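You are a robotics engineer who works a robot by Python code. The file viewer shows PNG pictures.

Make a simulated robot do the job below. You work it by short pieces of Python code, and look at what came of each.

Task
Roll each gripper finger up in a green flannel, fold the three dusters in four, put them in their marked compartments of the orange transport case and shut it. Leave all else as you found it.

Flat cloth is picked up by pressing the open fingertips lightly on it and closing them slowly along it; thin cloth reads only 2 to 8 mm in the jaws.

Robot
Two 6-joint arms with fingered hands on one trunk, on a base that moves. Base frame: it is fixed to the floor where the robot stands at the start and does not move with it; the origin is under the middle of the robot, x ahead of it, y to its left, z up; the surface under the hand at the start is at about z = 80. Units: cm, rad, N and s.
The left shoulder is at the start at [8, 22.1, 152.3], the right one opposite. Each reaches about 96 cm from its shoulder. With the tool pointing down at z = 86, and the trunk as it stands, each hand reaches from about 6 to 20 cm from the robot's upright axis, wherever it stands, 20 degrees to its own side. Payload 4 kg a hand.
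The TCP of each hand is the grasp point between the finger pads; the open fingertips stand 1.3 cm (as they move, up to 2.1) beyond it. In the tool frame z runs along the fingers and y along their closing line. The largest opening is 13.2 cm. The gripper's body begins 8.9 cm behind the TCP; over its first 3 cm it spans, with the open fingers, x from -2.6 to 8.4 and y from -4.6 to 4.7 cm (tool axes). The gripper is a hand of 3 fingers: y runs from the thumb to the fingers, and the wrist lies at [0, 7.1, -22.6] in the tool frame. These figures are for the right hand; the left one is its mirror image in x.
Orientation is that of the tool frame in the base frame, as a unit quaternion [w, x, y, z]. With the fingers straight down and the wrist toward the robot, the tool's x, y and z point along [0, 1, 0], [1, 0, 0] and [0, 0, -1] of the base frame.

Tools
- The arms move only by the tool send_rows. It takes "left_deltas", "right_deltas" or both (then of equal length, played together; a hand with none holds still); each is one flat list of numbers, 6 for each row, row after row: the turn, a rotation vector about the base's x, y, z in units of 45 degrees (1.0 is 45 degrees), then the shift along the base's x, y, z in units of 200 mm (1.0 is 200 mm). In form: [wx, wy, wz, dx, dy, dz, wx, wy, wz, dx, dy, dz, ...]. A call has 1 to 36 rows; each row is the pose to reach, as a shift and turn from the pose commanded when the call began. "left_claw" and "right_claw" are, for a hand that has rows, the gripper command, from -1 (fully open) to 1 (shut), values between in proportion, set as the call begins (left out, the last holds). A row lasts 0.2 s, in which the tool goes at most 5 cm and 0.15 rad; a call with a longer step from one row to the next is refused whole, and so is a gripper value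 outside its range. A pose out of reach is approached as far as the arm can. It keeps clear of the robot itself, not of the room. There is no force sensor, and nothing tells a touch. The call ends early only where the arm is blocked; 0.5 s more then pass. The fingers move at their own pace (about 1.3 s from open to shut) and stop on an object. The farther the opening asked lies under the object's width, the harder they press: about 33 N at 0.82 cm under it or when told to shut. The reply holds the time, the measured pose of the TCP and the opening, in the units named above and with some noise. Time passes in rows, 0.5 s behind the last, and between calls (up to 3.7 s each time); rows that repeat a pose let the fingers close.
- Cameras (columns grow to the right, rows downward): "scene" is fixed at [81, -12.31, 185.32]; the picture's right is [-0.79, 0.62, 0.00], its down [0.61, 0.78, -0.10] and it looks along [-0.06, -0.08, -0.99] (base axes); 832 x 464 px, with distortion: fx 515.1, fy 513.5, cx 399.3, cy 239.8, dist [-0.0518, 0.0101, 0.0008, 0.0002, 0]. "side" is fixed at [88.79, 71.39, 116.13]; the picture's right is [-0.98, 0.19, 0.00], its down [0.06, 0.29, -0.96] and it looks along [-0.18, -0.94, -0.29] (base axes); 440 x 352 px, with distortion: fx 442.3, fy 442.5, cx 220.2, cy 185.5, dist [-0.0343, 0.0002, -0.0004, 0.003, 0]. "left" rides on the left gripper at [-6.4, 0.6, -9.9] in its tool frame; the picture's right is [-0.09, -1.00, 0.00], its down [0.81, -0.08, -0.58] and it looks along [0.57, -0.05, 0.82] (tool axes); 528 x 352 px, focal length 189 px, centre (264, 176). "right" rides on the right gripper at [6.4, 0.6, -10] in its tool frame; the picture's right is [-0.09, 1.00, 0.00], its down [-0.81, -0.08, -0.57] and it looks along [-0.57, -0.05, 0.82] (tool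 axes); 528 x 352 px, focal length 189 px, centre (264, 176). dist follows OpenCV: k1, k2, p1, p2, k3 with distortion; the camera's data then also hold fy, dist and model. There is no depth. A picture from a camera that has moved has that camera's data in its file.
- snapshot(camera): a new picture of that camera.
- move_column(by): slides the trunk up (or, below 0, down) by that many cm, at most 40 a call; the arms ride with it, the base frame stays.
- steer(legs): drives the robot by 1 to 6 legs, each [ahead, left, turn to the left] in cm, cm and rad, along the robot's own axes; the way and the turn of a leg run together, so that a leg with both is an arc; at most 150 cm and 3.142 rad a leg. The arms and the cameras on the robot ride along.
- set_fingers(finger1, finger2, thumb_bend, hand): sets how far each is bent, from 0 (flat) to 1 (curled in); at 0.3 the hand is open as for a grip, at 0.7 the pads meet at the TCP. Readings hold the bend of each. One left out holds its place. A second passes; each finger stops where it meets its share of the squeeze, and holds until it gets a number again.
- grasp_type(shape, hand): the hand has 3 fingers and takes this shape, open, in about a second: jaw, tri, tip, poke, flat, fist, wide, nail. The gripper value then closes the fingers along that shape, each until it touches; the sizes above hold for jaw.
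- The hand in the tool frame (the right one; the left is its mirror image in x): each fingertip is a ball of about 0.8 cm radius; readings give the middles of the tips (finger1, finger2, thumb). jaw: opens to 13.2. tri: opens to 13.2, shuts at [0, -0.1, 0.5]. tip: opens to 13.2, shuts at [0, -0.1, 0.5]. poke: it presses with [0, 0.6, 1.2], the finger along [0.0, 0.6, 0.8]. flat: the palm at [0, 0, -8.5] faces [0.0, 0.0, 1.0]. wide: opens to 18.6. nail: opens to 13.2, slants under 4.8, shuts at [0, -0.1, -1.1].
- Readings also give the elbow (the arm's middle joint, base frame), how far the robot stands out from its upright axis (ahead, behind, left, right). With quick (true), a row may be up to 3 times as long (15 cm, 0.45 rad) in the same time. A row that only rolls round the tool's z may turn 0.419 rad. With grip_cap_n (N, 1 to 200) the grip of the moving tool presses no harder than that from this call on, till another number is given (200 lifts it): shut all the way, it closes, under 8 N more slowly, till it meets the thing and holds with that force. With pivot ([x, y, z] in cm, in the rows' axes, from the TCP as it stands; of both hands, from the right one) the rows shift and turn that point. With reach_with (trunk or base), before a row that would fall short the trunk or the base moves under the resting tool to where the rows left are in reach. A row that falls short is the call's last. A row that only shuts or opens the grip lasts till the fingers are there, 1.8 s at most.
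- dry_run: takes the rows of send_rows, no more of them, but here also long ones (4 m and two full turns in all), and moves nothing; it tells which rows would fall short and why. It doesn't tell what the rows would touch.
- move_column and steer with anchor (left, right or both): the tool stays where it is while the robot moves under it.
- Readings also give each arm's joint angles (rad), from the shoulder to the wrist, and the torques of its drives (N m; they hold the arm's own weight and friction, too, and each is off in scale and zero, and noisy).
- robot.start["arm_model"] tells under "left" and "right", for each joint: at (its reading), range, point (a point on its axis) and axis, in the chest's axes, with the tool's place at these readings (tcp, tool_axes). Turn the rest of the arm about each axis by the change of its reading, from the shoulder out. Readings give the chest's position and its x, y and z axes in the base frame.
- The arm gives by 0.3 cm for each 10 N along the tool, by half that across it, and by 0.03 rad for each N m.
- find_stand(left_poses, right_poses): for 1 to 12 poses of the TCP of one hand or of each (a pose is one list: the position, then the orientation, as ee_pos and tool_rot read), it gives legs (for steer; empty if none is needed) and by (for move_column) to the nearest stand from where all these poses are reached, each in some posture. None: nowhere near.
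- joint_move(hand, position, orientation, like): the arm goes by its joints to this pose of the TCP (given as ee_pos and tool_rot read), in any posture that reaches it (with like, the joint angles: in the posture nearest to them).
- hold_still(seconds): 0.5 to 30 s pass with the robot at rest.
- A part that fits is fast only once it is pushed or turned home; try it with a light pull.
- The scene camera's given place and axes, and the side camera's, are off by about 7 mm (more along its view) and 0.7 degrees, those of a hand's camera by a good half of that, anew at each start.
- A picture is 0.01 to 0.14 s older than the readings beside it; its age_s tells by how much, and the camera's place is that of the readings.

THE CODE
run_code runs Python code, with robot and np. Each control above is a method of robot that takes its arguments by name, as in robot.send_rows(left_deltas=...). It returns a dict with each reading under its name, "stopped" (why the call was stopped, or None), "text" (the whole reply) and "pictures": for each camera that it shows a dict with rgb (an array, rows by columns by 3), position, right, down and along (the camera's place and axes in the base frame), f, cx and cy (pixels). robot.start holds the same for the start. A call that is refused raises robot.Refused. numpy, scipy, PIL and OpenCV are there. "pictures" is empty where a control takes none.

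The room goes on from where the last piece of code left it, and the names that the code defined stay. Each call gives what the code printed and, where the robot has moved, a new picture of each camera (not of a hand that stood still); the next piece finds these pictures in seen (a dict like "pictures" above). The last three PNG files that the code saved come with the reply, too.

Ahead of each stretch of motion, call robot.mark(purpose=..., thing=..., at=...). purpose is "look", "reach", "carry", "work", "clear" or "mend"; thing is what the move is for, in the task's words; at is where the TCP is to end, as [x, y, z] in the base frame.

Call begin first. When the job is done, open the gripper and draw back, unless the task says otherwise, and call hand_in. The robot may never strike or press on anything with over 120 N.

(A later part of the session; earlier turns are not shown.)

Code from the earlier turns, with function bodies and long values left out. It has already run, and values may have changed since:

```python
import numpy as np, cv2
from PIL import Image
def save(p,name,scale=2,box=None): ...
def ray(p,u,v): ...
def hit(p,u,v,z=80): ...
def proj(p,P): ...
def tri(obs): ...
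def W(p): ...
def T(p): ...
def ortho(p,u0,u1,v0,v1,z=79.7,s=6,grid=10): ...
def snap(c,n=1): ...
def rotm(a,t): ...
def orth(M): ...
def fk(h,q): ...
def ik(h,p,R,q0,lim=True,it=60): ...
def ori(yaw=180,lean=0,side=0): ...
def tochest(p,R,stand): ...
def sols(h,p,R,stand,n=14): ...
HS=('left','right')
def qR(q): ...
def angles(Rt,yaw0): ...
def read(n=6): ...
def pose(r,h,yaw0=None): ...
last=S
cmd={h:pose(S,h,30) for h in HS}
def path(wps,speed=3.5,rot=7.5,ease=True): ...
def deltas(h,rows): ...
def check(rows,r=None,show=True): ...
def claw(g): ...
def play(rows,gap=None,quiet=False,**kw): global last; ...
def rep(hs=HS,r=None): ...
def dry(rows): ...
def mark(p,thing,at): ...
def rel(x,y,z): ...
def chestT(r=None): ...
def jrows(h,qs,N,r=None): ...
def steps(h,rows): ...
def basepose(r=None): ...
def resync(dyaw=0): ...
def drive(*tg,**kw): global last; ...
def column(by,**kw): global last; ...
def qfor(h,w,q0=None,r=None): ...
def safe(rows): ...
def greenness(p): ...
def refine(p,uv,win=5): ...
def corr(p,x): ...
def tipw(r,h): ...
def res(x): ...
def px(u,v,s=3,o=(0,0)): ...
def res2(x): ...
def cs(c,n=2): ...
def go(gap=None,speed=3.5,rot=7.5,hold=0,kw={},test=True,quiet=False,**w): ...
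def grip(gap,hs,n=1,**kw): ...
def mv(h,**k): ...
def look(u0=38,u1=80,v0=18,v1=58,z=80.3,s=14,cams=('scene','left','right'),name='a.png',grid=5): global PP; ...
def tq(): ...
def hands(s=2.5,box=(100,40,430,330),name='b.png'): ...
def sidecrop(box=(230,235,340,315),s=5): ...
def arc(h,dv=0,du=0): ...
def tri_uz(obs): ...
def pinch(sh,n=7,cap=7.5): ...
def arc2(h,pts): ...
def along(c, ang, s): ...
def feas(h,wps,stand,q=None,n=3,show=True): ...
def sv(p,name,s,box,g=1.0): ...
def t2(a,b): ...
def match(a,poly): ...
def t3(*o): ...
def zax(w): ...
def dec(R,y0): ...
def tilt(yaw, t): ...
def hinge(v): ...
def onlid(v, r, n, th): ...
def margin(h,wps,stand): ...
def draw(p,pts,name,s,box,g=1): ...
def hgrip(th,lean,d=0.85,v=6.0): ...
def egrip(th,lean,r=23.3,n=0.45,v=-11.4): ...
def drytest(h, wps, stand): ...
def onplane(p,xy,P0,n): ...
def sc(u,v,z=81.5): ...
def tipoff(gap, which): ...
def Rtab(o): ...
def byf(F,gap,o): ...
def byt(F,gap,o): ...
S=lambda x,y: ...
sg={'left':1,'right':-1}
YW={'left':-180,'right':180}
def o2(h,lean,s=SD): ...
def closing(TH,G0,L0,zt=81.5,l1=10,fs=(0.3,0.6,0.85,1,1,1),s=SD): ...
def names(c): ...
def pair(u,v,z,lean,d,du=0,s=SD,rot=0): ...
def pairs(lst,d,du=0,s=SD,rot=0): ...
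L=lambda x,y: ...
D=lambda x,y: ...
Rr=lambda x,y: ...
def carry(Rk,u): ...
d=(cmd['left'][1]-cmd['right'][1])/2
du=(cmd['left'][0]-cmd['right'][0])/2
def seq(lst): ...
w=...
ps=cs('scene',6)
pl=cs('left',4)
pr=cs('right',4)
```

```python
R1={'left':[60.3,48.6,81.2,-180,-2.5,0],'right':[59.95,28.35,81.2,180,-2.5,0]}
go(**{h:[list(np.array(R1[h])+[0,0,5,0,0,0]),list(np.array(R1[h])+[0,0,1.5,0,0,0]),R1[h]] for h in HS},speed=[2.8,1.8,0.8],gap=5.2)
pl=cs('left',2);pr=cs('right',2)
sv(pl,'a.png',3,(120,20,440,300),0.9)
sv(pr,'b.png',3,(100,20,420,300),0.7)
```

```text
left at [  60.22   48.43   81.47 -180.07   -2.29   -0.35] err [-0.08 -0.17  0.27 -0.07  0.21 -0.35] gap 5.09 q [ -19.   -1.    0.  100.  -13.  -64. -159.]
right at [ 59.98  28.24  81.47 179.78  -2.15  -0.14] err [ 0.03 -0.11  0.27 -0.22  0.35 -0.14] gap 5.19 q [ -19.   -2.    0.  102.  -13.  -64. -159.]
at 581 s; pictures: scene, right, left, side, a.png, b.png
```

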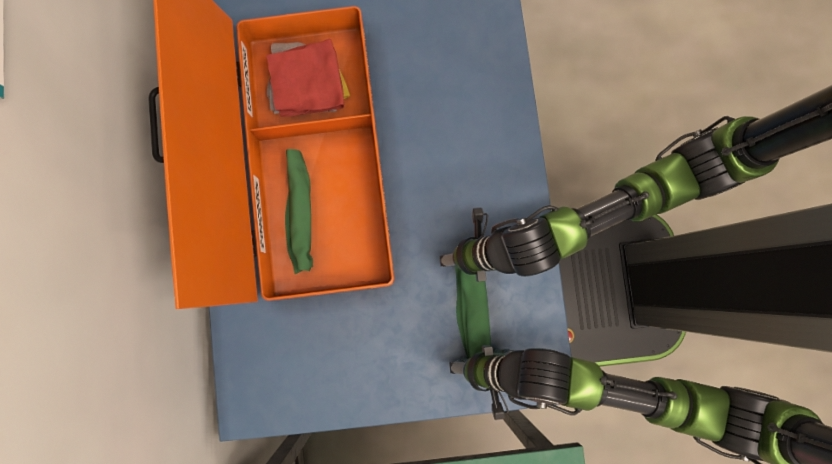

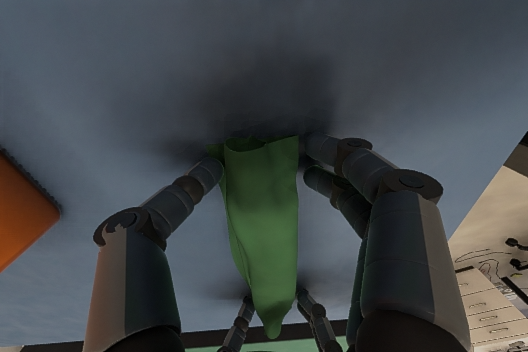

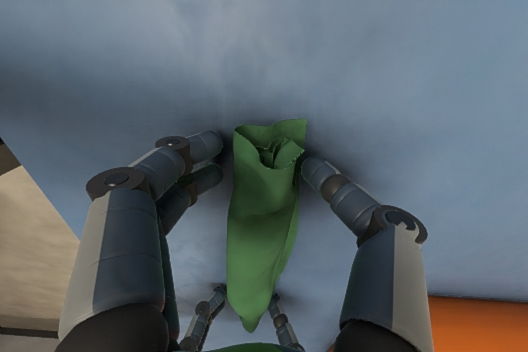

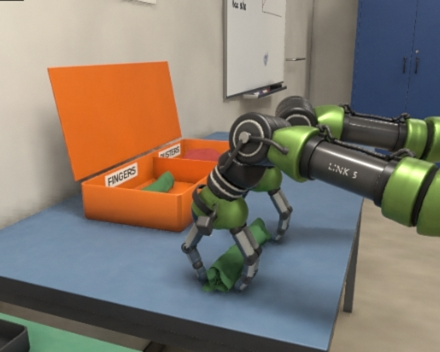

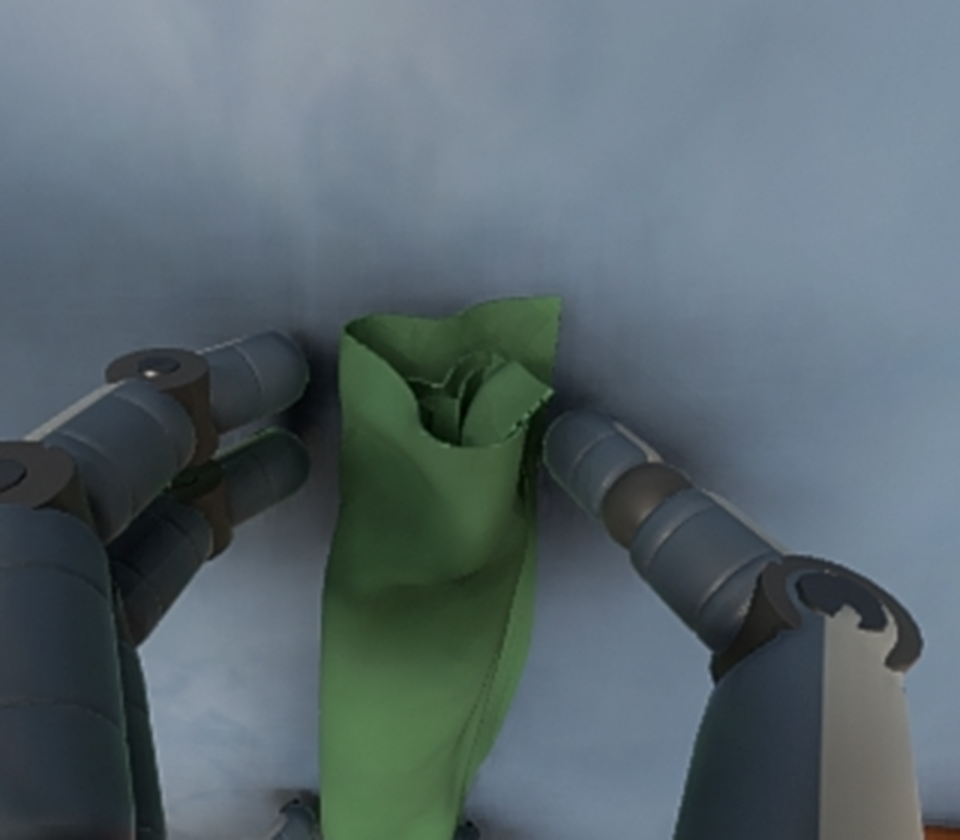

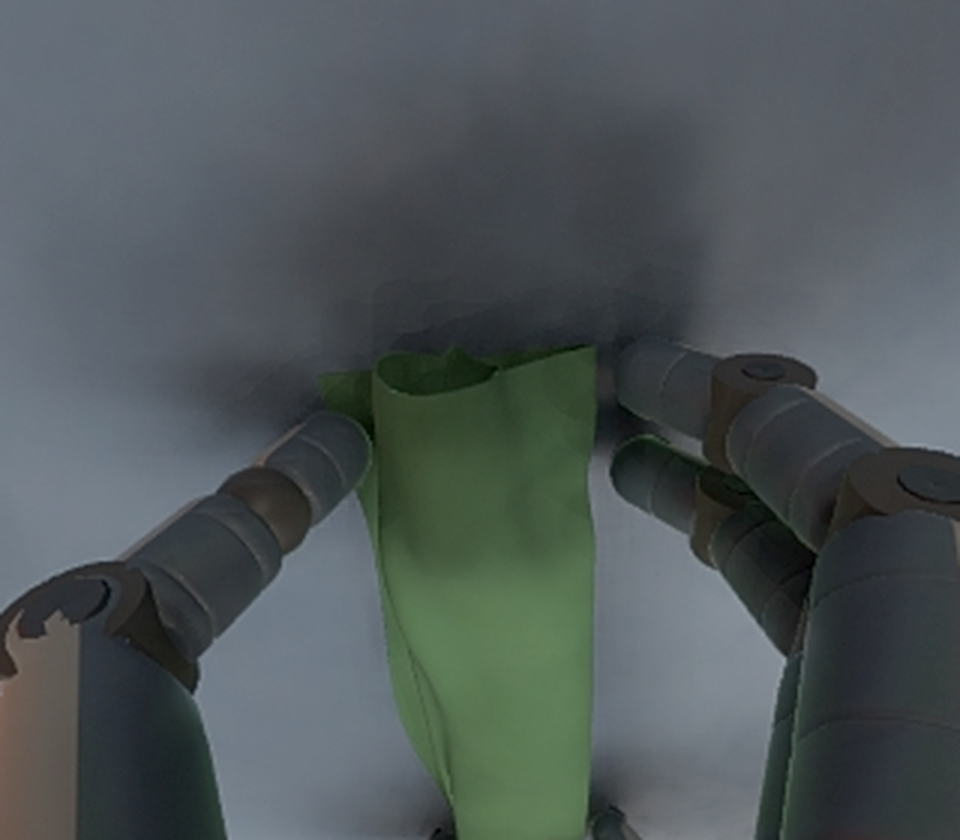

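```python
grip(0,HS,n=7,grip_cap_n=7.5);tq()
mark('carry','finger rolled in green flannel to the FINGERS compartment',[85,15,82])
go(**{h:[mv(h,dz=1.2),mv(h,dz=4.5,dv=-0.2*sg[h],dlean=2)] for h in HS},speed=[0.6,1.2],kw={'grip_cap_n':18},hold=1);tq()
pl=cs('left',2);pr=cs('right',2)
sv(pl,'a.png',3,(120,20,440,340),0.9)
sv(pr,'b.png',3,(100,20,420,340),0.7)
pd=cs('side',3);sv(pd,'sd.png',8,(180,170,300,300),0.8)
```

```text
left at [  60.4    48.23   81.52 -179.96   -2.09   -0.24] err [ 0.1  -0.37  0.32  0.04  0.41 -0.24] gap 0.0 q [ -19.   -1.    0.  100.  -13.  -64. -159.]
right at [ 60.02  28.17  81.63 179.94  -1.95  -0.03] err [ 0.07 -0.18  0.43 -0.06  0.55 -0.03] gap 0.0 q [ -19.   -2.    0.  102.  -13.  -64. -159.]
tq [ 0.58  2.1   0.1   7.73  0.17 -0.44  0.24] [-1.28  5.32 -0.41  2.09  0.11 -0.4   0.08]
tips [-1.22  0.26  0.62  1.15  0.14  0.63  0.01 -1.3   0.46] [ 1.23  0.18  0.65 -1.23  0.45  0.61 -0.06 -1.5   0.54]
left at [  60.24   48.19   85.65 -179.8    -0.71   -0.13] err [-0.06 -0.21 -0.05  0.2  -0.21 -0.13] gap 0.0 q [ -20.   -1.    0.  108.  -13.  -69. -160.]
right at [ 59.91  28.29  85.66 179.79  -0.56  -0.18] err [-0.04 -0.26 -0.04 -0.21 -0.06 -0.18] gap 0.0 q [ -19.   -2.    0.  109.  -13.  -69. -160.]
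tq [ 0.62  6.49  0.19 12.99  0.04  0.74  0.27] [-1.54  9.42 -0.43  5.5  -0.27  0.39  0.15]
tips [-1.22  0.26  0.62  1.23  0.06  0.6  -0.06 -1.23  0.38] [ 1.21  0.01  0.55 -1.17  0.21  0.54  0.01 -1.44  0.44]
at 586 s; pictures: scene, right, left, side, a.png, b.png, sd.png
```

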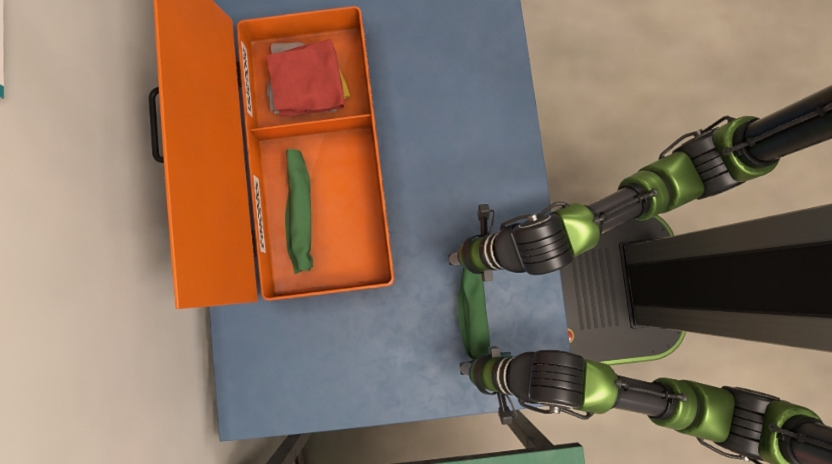

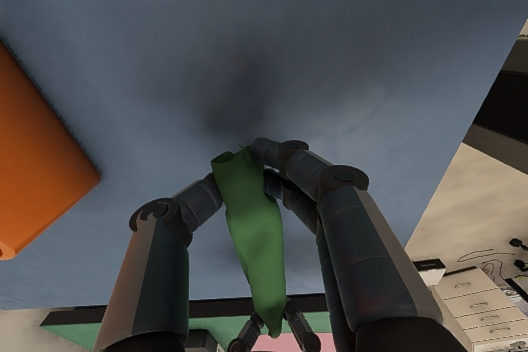

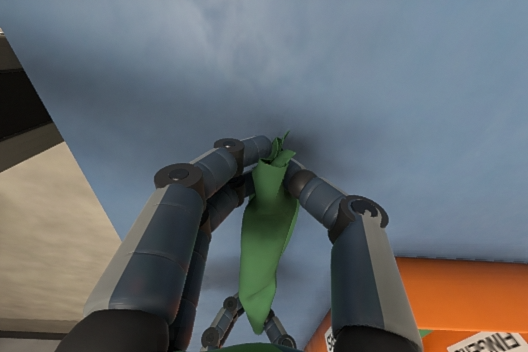

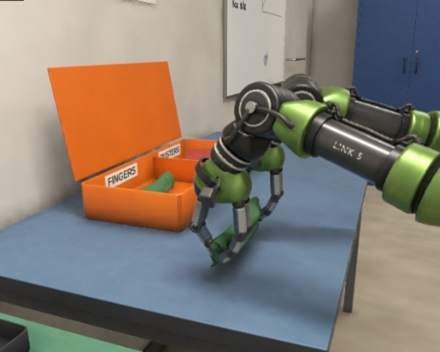

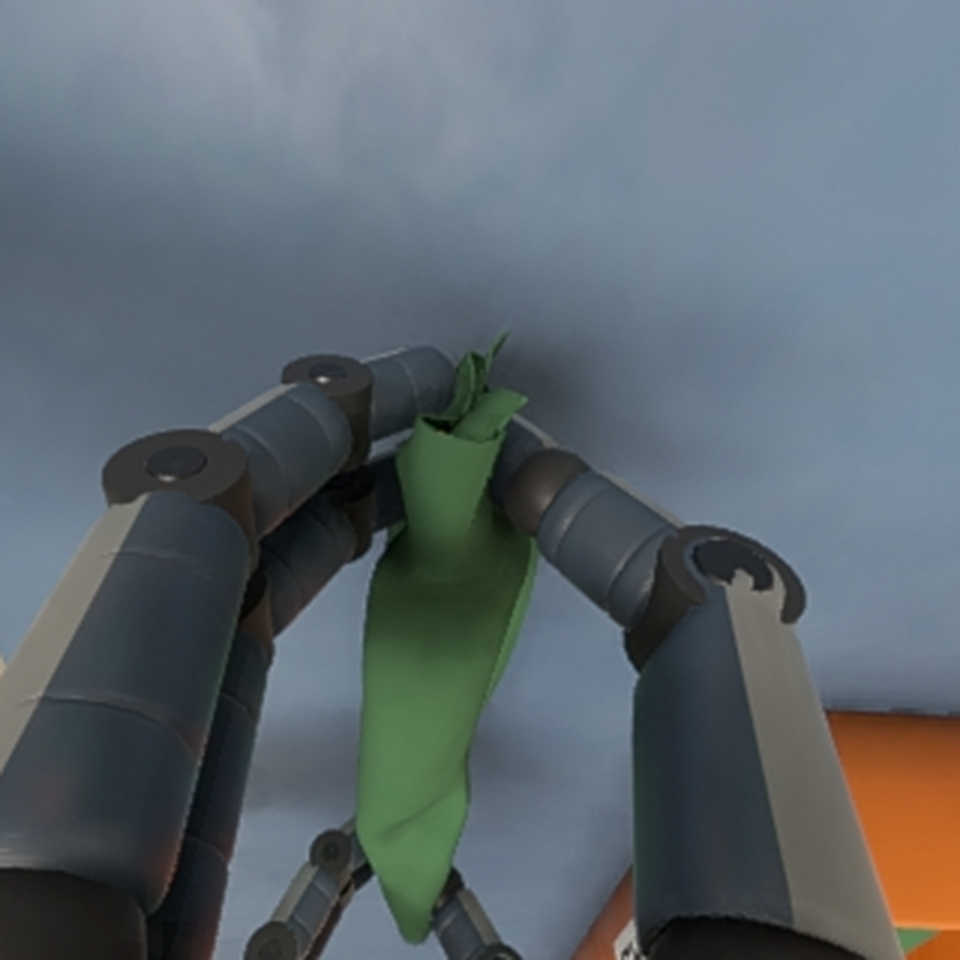

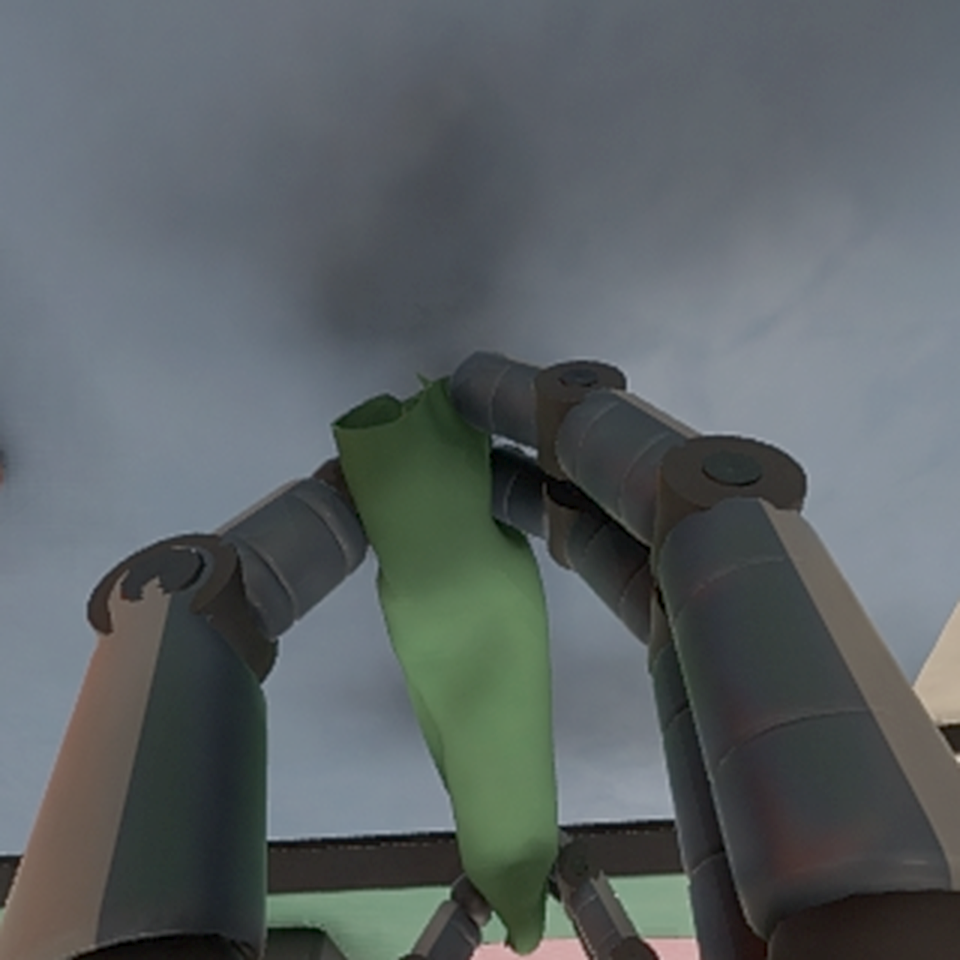

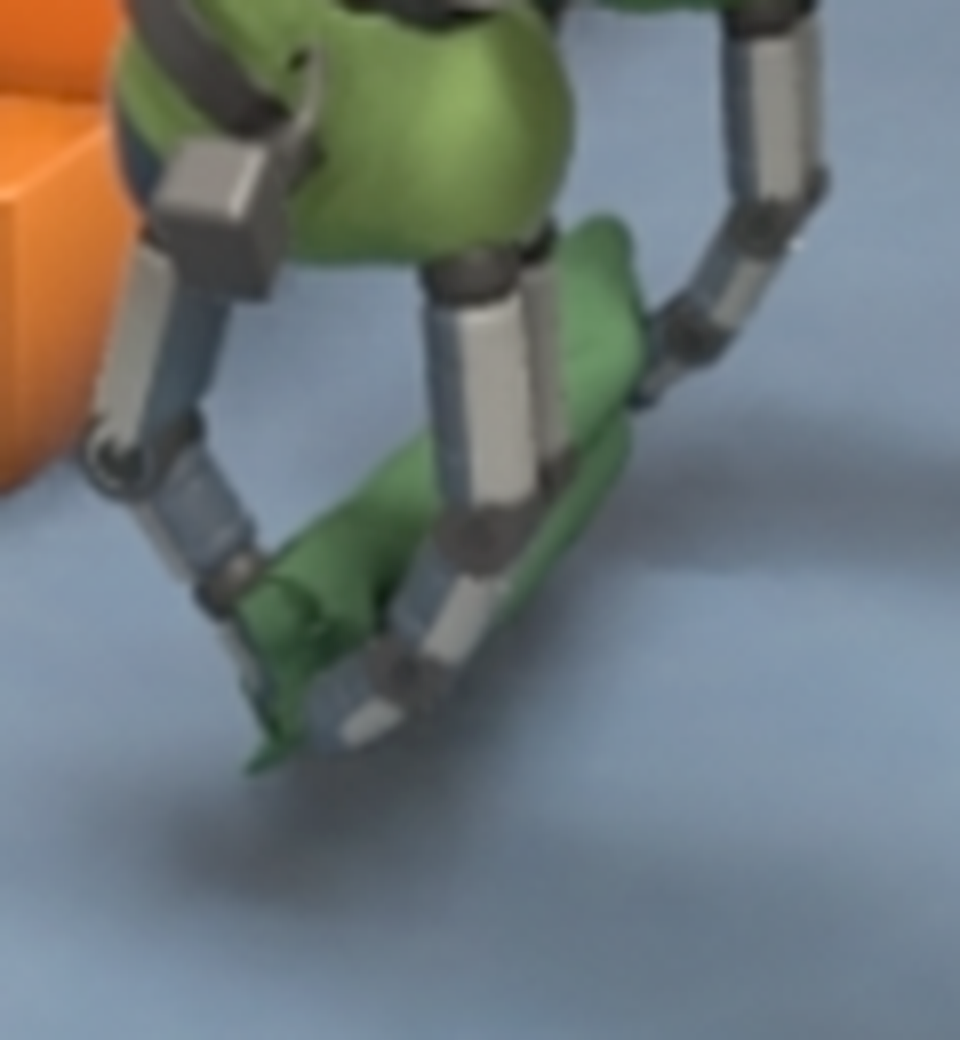

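```python
drive((13,15))
d=(cmd['left'][1]-cmd['right'][1])/2;du=(cmd['left'][0]-cmd['right'][0])/2;print(d,du)
d=9.93
w=seq([(64.5,15.1,92,1,d,0.15,0),(72,15.1,94.5,3,d,0,0.6),(82,15.1,93.5,3,d,-0.2,1.2),(85,15.1,88,2,d,-0.2,1.2),(85.2,15.1,83.5,1,d,-0.2,1.2),(85.7,15.1,82.1,0,d,-0.2,1.2)])
check(path(w,[2,2.6,2.6,2.2,1.6,0.8]))
go(**w,speed=[2,2.6,2.6,2.2,1.6,0.8],hold=1);tq()
pl=cs('left',2);pr=cs('right',2)
sv(pl,'a.png',2.4,(60,0,500,352),0.9)
sv(pr,'b.png',2.4,(60,0,500,352),0.7)
```

```text
[[2.0306014493057694, -23.266911676524646, -0.0067413483941682895]] None base [12.73 14.83  0.16]
left at [  62.32   24.39   85.74 -180.21   -0.36   -0.07] err [0. 0. 0. 0. 0. 0.] gap 0.0 q [ -20.   -2.    0.  108.  -14.  -69. -160.]
right at [ 62.06   4.68  85.67 179.53  -0.5   -0.28] err [0. 0. 0. 0. 0. 0.] gap 0.0 q [ -19.   -2.    0.  109.  -13.  -69. -160.]
9.854006620382846 0.1295319476075072
left 19 rows; err 0.01 at 0 qmin [ -20.   -1.    0.   46.  -13.  -77. -166.] qmax [ -12.   37.    0.  112.  -10.  -45. -160.] maxstep 7.0 elbow zmin 102.6 wrist umax 78.4
right 19 rows; err 0.01 at 18 qmin [ -19.   -1.    0.   44.  -13.  -77. -168.] qmax [ -12.   38.    0.  113.   -9.  -43. -160.] maxstep 7.0 elbow zmin 102.5 wrist umax 78.8
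wrist dist min 19.8
left at [  85.49   25.19   82.09 -178.72    0.2     0.11] err [-0.01  0.16 -0.01  0.08  0.2   0.11] gap 0.0 q [ -12.   35.    0.   50.  -12.  -46. -162.]
right at [ 85.76   5.12  82.27 181.22  -0.     0.  ] err [-0.14 -0.05  0.17  0.02  0.    0.  ] gap 0.0 q [ -12.   36.    0.   48.  -10.  -45. -165.]
tq [ 0.12 14.4   0.04 11.31  0.12  0.95  0.28] [-1.09 20.45 -0.49  3.68 -0.02  0.38  0.12]
tips [-1.22  0.26  0.62  1.23  0.06  0.6  -0.06 -1.23  0.38] [ 1.21  0.01  0.55 -1.17  0.21  0.54  0.01 -1.44  0.44]
at 606 s; pictures: scene, right, left, side, a.png, b.png
```

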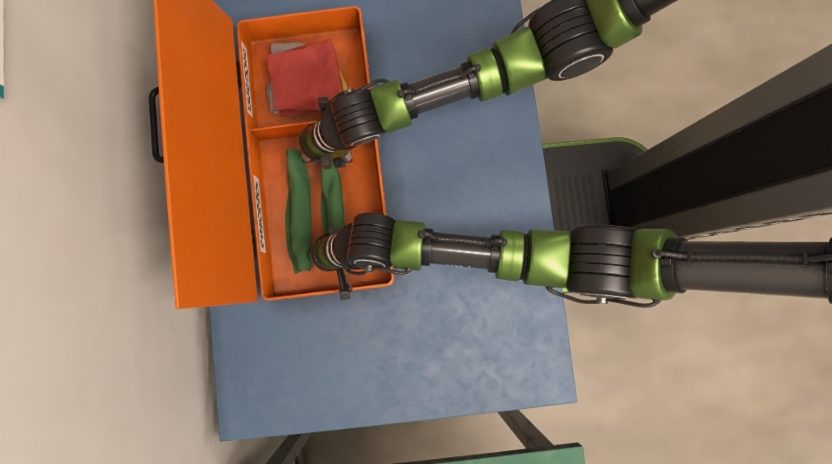

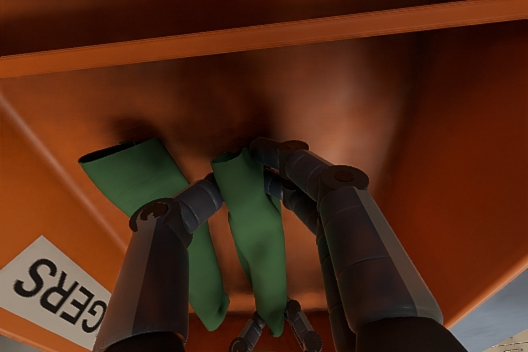

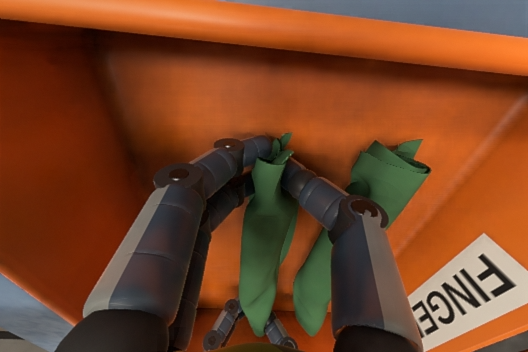

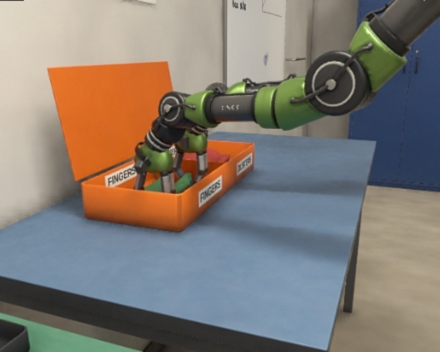

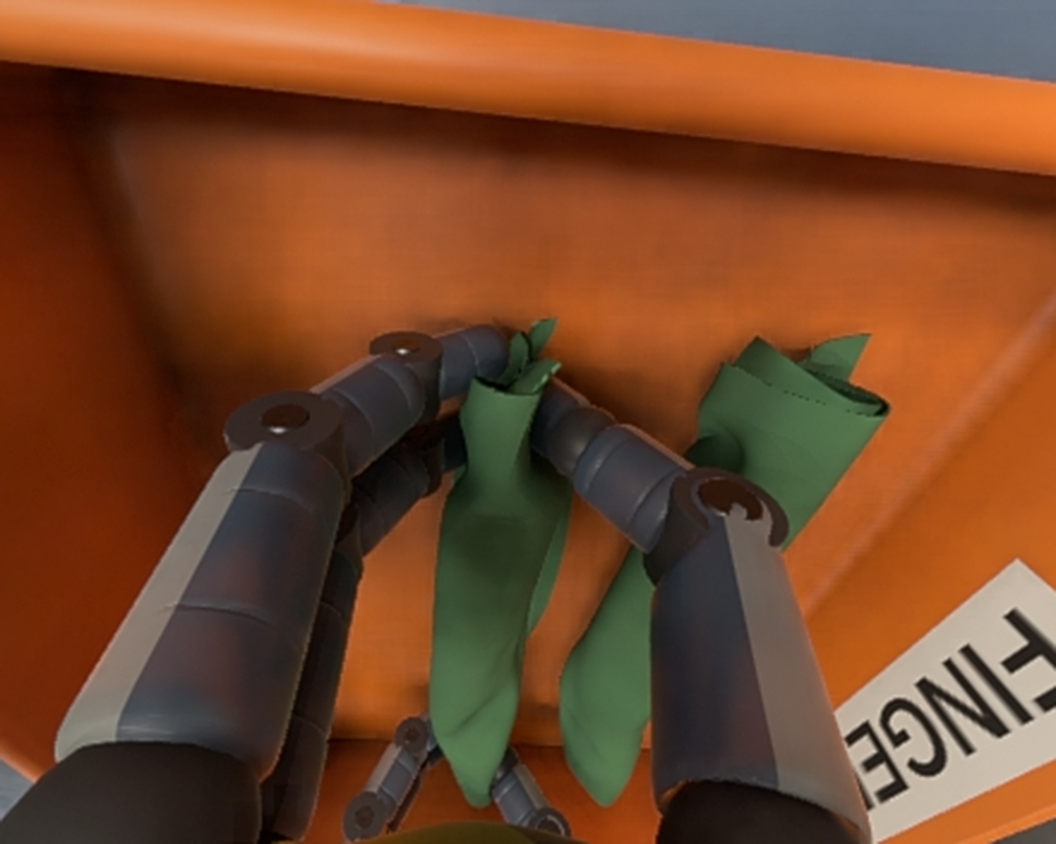

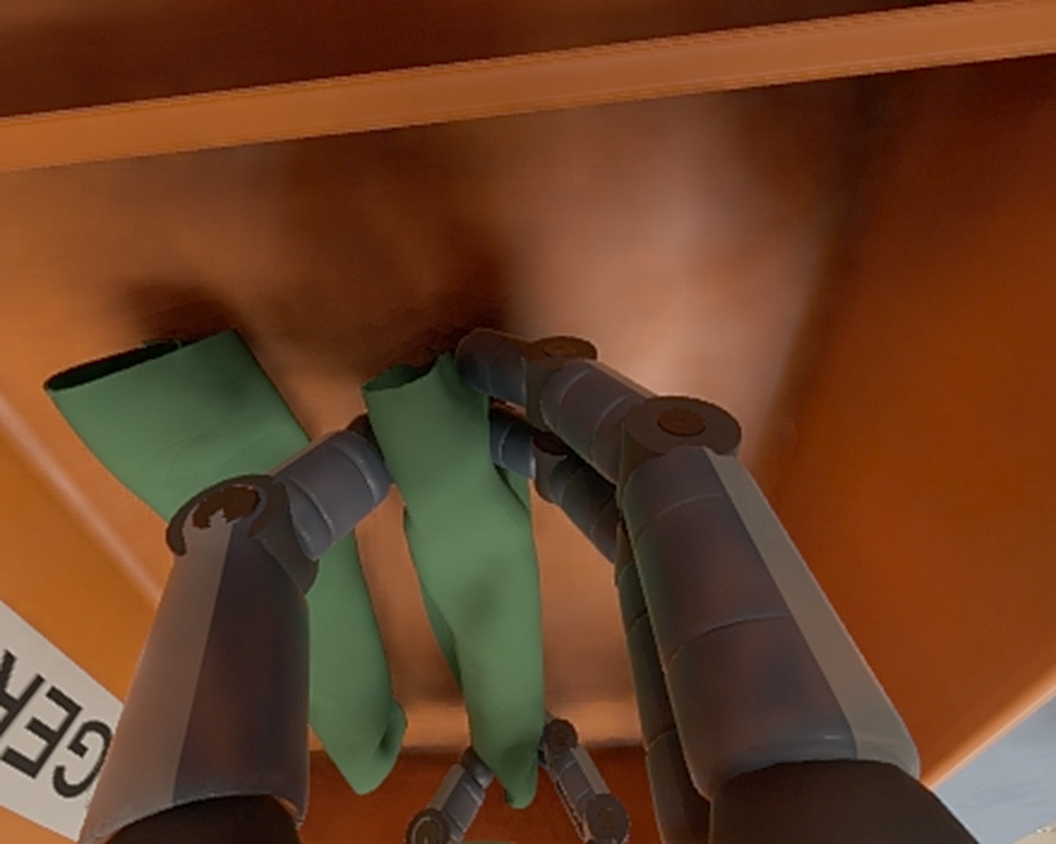

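```python
print(hinge(20),hinge(-11.4),hinge(4))
def tpush(th,lean,gap,r=23.3,n=1.5,v=19.0,h='left'):
    return byt(onlid(v,r,n,th),gap,[YW[h]+1.35,lean,0.])
arc=[tpush(101,18,3.5,r=29,n=2.4),tpush(101,18,3.5,n=2.2)]+[tpush(t_,l_,3.5) for t_,l_ in [(100,18),(85,22),(70,26),(55,28),(40,28),(25,24),(12,20),(0,16)]]
print(np.round(arc,1))
for st in [(20,15,0,140),(24,15,0,140),(27,15,0,140),(24,15,0,145),(27,15,0,145),(27,15,0,150.6)]:
    feas('left',arc,st)
```

```text
[101.34  20.    88.7 ] [102.09 -11.4   88.7 ] [101.72   4.    88.7 ]
[[ 106.6   18.9  116.3 -178.6   18.     0. ]
 [ 105.3   18.9  110.7 -178.6   18.     0. ]
 [ 104.2   18.9  110.9 -178.6   18.     0. ]
 [  98.2   18.9  111.4 -178.6   22.     0. ]
 [  92.2   18.9  110.3 -178.6   26.     0. ]
 [  86.7   18.9  107.8 -178.6   28.     0. ]
 [  81.9   18.9  103.9 -178.6   28.     0. ]
 [  78.3   18.9   99.2 -178.6   24.     0. ]
 [  76.3   18.9   94.5 -178.6   20.     0. ]
 [  75.4   18.9   89.9 -178.6   16.     0. ]]
left (20, 15, 0, 140) err 0.01 at 0.0 qmin [ -29.    2.    0.   53.  -29.  -65. -161.] qmax [ -16.   61.    0.  114.  -17.  -55. -147.]
left (24, 15, 0, 140) err 0.01 at 0.0 qmin [ -32.   -3.    0.   68.  -32.  -69. -163.] qmax [ -17.   54.    0.  120.  -17.  -61. -144.]
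left (27, 15, 0, 140) err 0.02 at 0.0 qmin [ -34.   -7.    0.   77.  -34.  -72. -164.] qmax [ -18.   49.    0.  124.  -17.  -62. -142.]
left (24, 15, 0, 145) err 0.0 at 1.3 qmin [ -32.   -4.    0.   66.  -34.  -62. -161.] qmax [ -17.   50.    0.  115.  -17.  -54. -139.]
left (27, 15, 0, 145) err 0.0 at 1.3 qmin [ -34.   -8.    0.   75.  -37.  -65. -162.] qmax [ -18.   45.    0.  119.  -17.  -55. -136.]
left (27, 15, 0, 150.6) err 0.0 at 1.3 qmin [ -34.   -9.    0.   70.  -41.  -58. -159.] qmax [ -18.   42.    0.  112.  -19.  -48. -129.]
at 606 s; pictures: none, as the robot has not moved
```

```python
mark('clear','finger rolled in green flannel',[84,23,105])
w=seq([(85.7,15.1,82.45,0,d,-0.2,1.2),(85.7,15.1,82.8,0,d,-0.2,1.2),(85.6,15.1,86.5,1,d,-0.2,1.2),(84.5,15,93.5,4,d,-0.2,1)])
w['left']+= [[84,23.5,99,-179,10,0],[84,22,105,-179,15,0]]
w['right']+=[[73,2,96.5,180,7,0],[58,-1,96,180,10,0]]
go(**w,speed=[0.3,0.2,1.6,3,3.8,3.8],gap=4.8)
pl=cs('left',5);sv(pl,'a.png',3,(100,0,460,352),0.9)
ps=cs('scene',4);sv(ps,'sc.png',4,(225,0,410,310),1.0)
pd=cs('side',4);sv(pd,'sd.png',6,(70,120,270,240),0.9)
```

```text
left at [  84.04   22.12  105.11 -178.96   14.97   -0.16] err [ 0.04  0.12  0.11  0.04 -0.03 -0.16] gap 4.83 q [ -17.   30.    0.   94.  -15.  -71. -164.]
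right at [ 57.99  -1.13  96.09 179.99   9.95   0.24] err [-0.01 -0.13  0.09 -0.01 -0.05  0.24] gap 4.93 q [ -13.  -12.    0.  134.  -11.  -72. -168.]
at 611 s; pictures: scene, right, left, side, a.png, sc.png, sd.png
```

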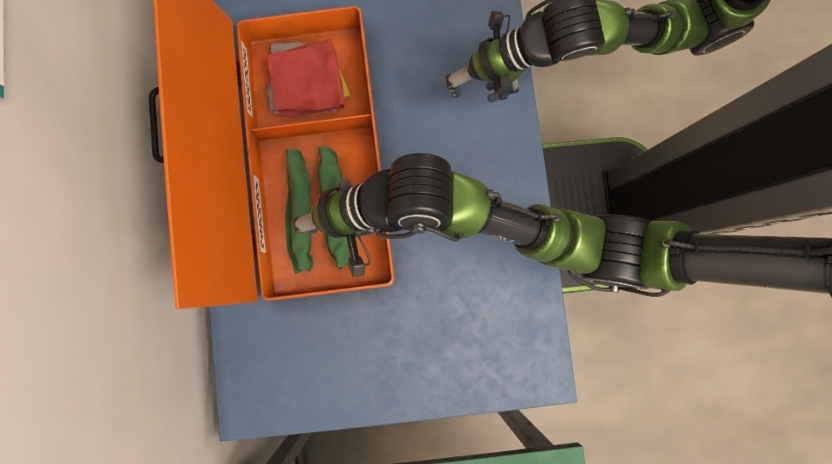

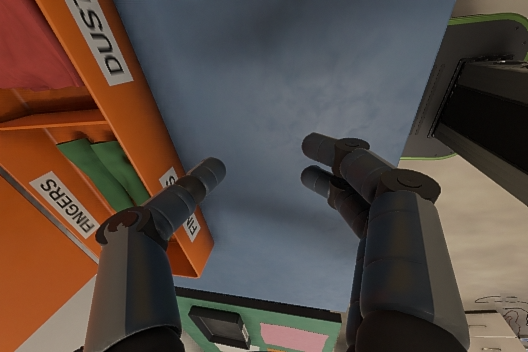

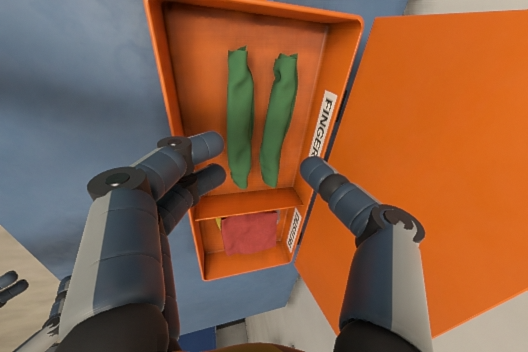

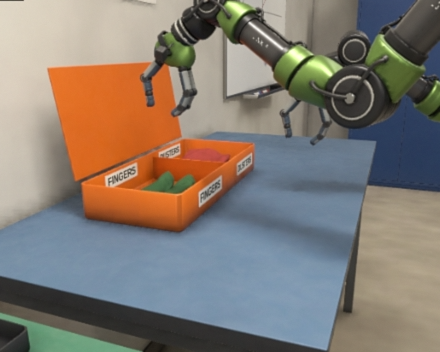

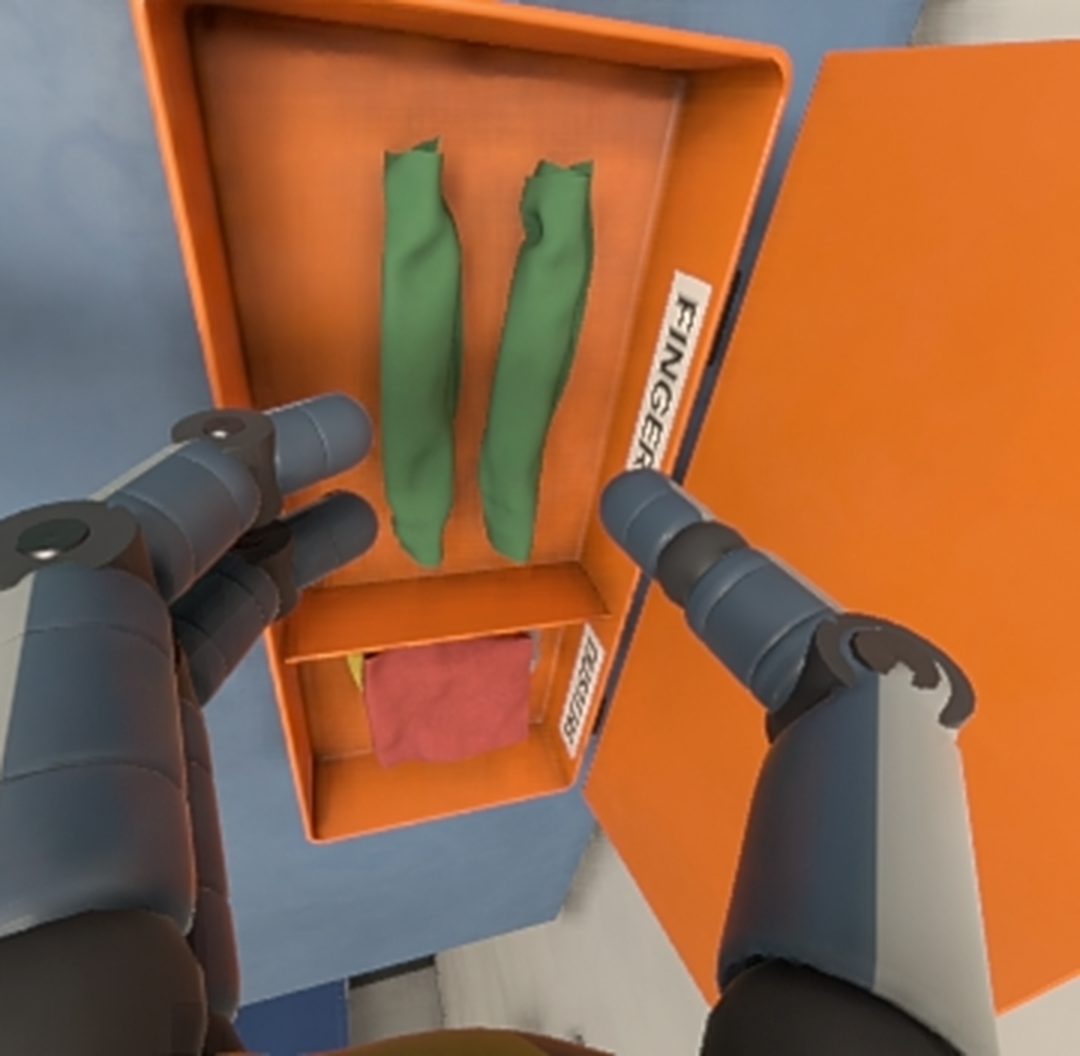

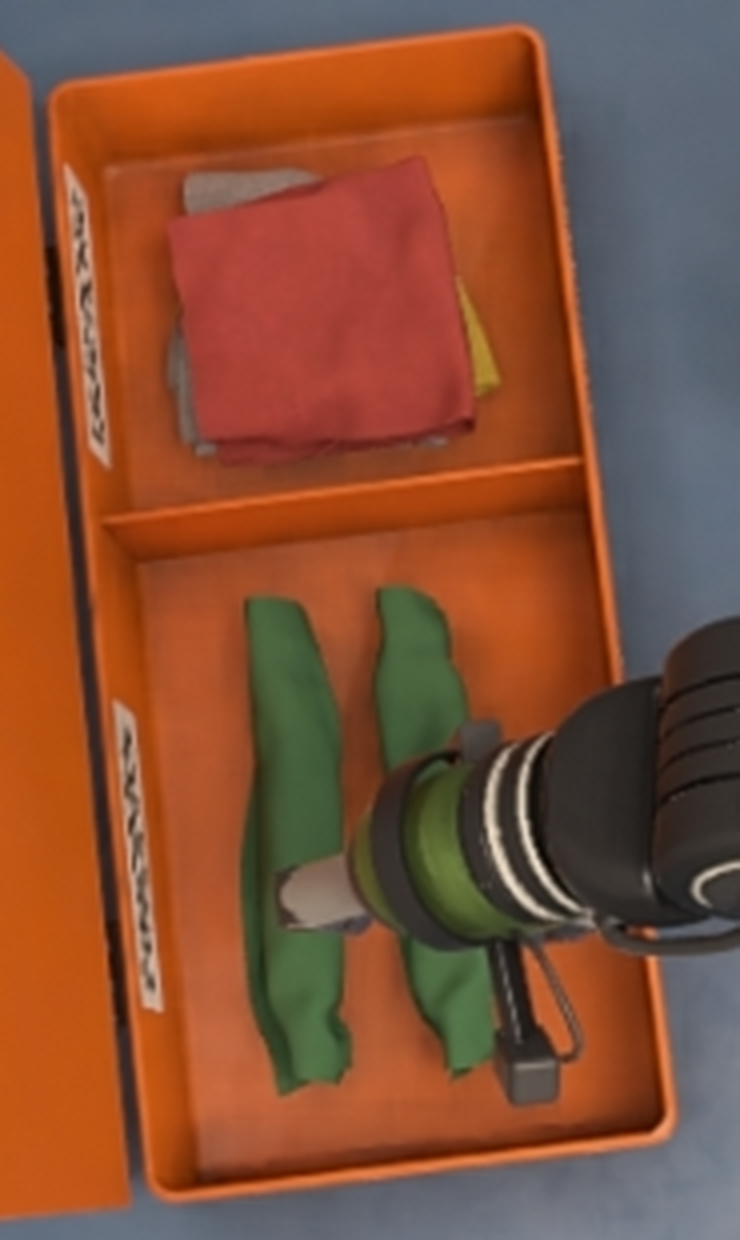

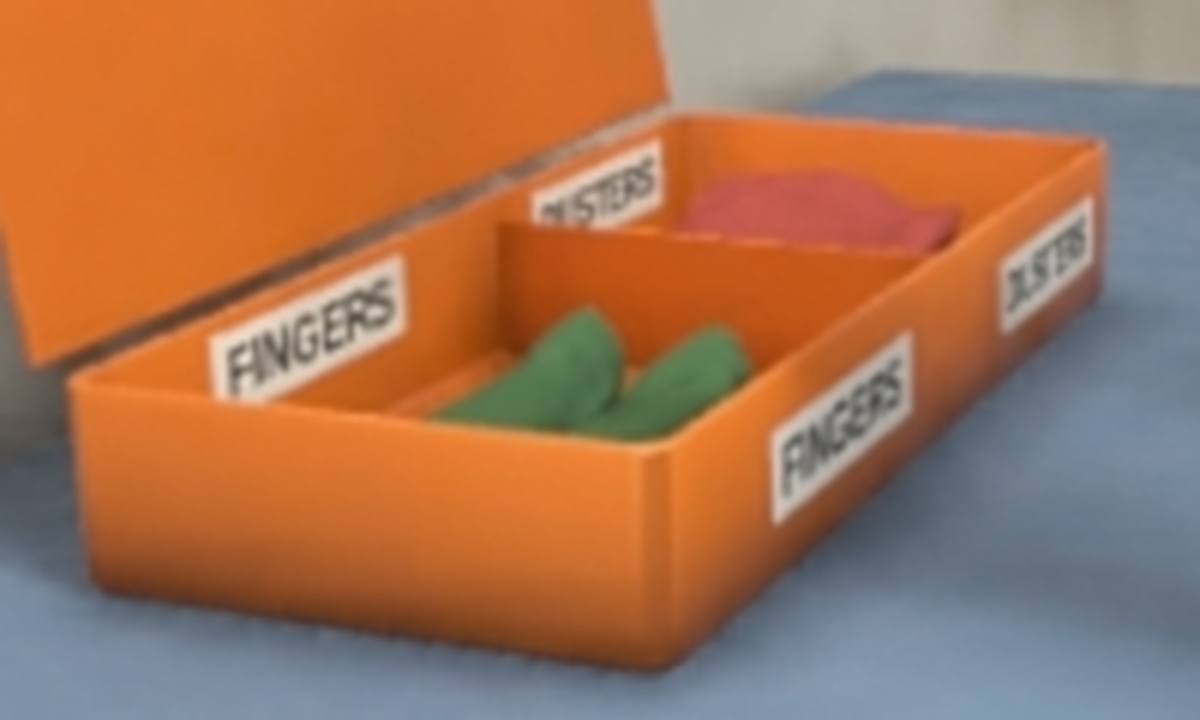

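```python
ps=cs('scene',4);pd=cs('side',6)
draw(ps,[onlid(v_,25.35,0,101) for v_ in (32,19,5)]+[onlid(v_,25.35,0.7,101) for v_ in (32,19,5)]+[onlid(32,0,0,101)],'sc.png',5,(140,130,290,320),0.9)
draw(pd,[onlid(v_,25.35,0,101) for v_ in (32,19,5,-23)]+[onlid(32,25.35,0.7,101),onlid(32,0,0,101)],'sd.png',6,(30,45,200,205),0.9)
```

```text
at 611 s; pictures: sc.png, sd.png
```

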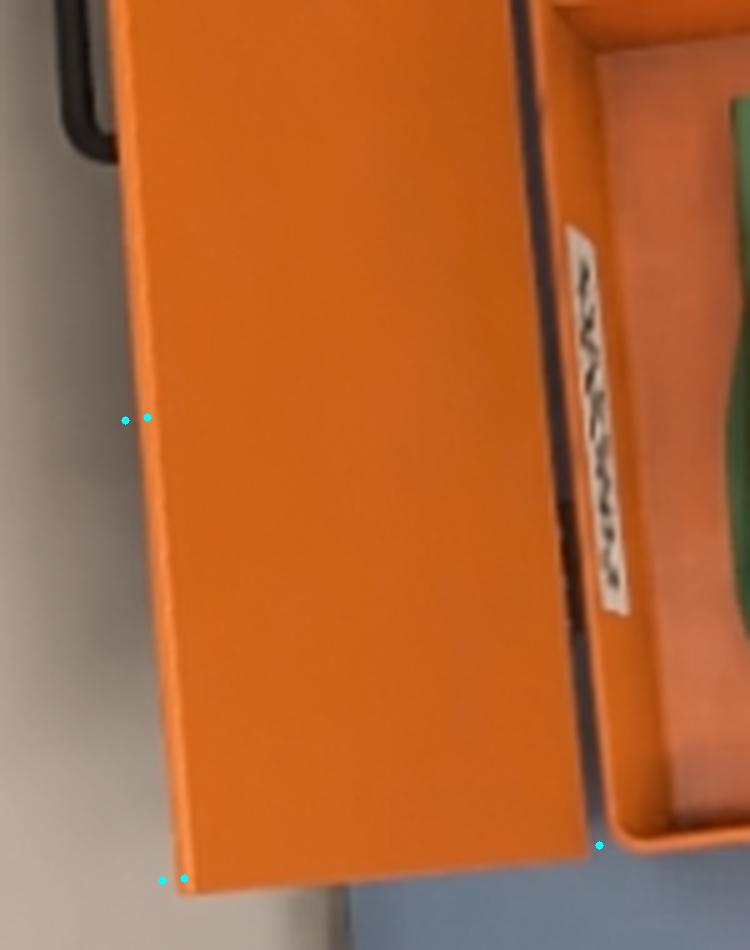

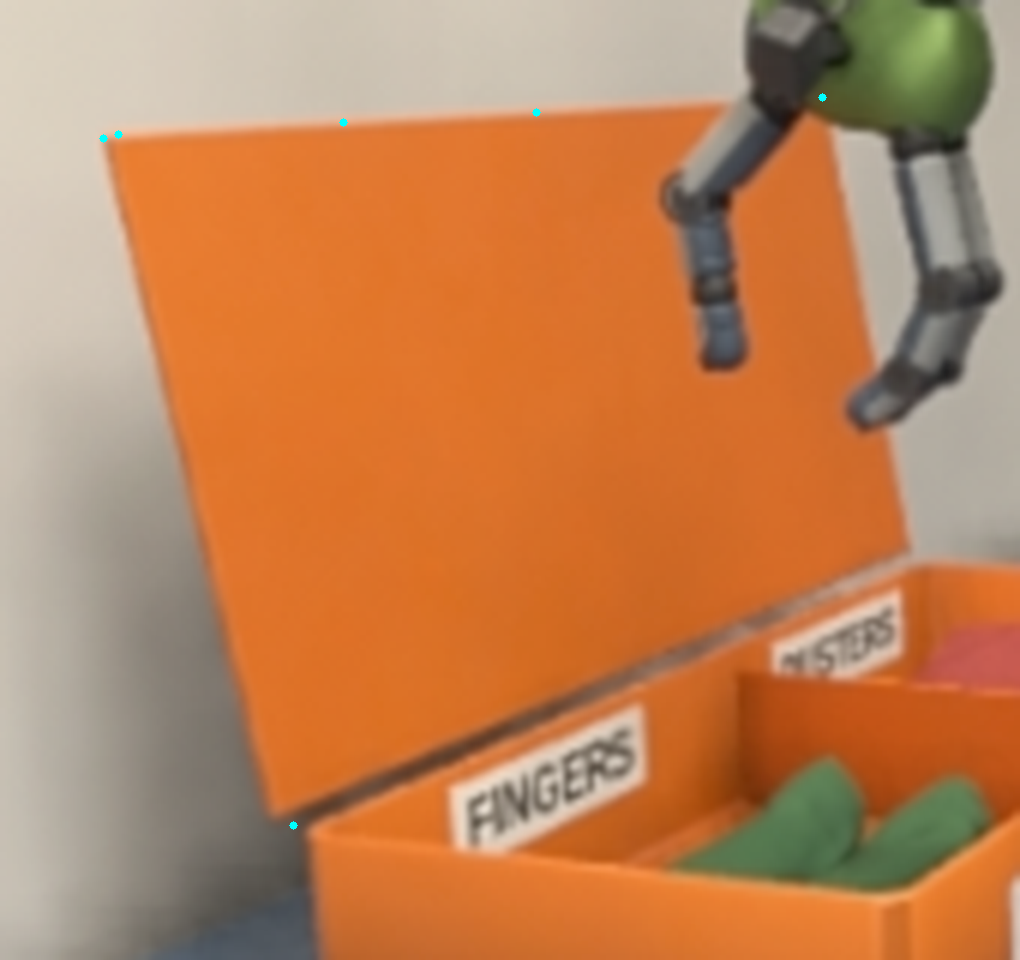

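```python
mark('reach','lid of the orange transport case',tpush(101,18,3.5,n=2.4))
drive((20.5,15))
wp=[[96,20.5,113.5,-178.7,17,0],[102,19.3,117,-178.7,18,0],tpush(101,18,3.5,r=28.6,n=2.3),tpush(101,18,3.5,r=26,n=2.3),tpush(101,17,3.5,r=23.4,n=2.2)]
print(np.round(wp,1))
go(left=wp,speed=[3.2,3,2,1.5,1.2],gap=3.5)
print([T(x).round(2) for x in tipw(last,'left')])
pl=cs('left',3);sv(pl,'a.png',3,(100,0,460,352),0.9)
pd=cs('side',4);sv(pd,'sd.png',7,(30,0,170,130),0.9)
```

```text
[[7.7779147808011135, 0.15583440546608293, -0.002741348394168286]] None base [21.02 14.87 -0.07]
left at [  92.     22.03  105.14 -179.12   14.96   -0.14] err [0. 0. 0. 0. 0. 0.] gap 4.83 q [ -17.   30.    0.   94.  -15.  -70. -164.]
right at [ 65.97  -1.04  96.08 179.99   9.95   0.24] err [0. 0. 0. 0. 0. 0.] gap 4.93 q [ -13.  -12.    0.  134.  -11.  -72. -168.]
[[  96.    20.5  113.5 -178.7   17.     0. ]
 [ 102.    19.3  117.  -178.7   18.     0. ]
 [ 106.4   18.9  115.9 -178.6   18.     0. ]
 [ 105.9   18.9  113.3 -178.6   18.     0. ]
 [ 105.3   18.9  110.9 -178.6   17.     0. ]]
left at [ 105.36   18.91  110.81 -178.72   17.08    0.03] err [ 0.02 -0.02 -0.05 -0.07  0.08  0.03] gap 3.37 q [ -16.   53.    0.   60.  -17.  -58. -161.]
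[array([103.11,  20.09, 109.52]), array([103.19,  17.63, 109.56]), array([107.92,  18.93, 111.2 ])]
at 616 s; pictures: scene, right, left, side, a.png, sd.png
```

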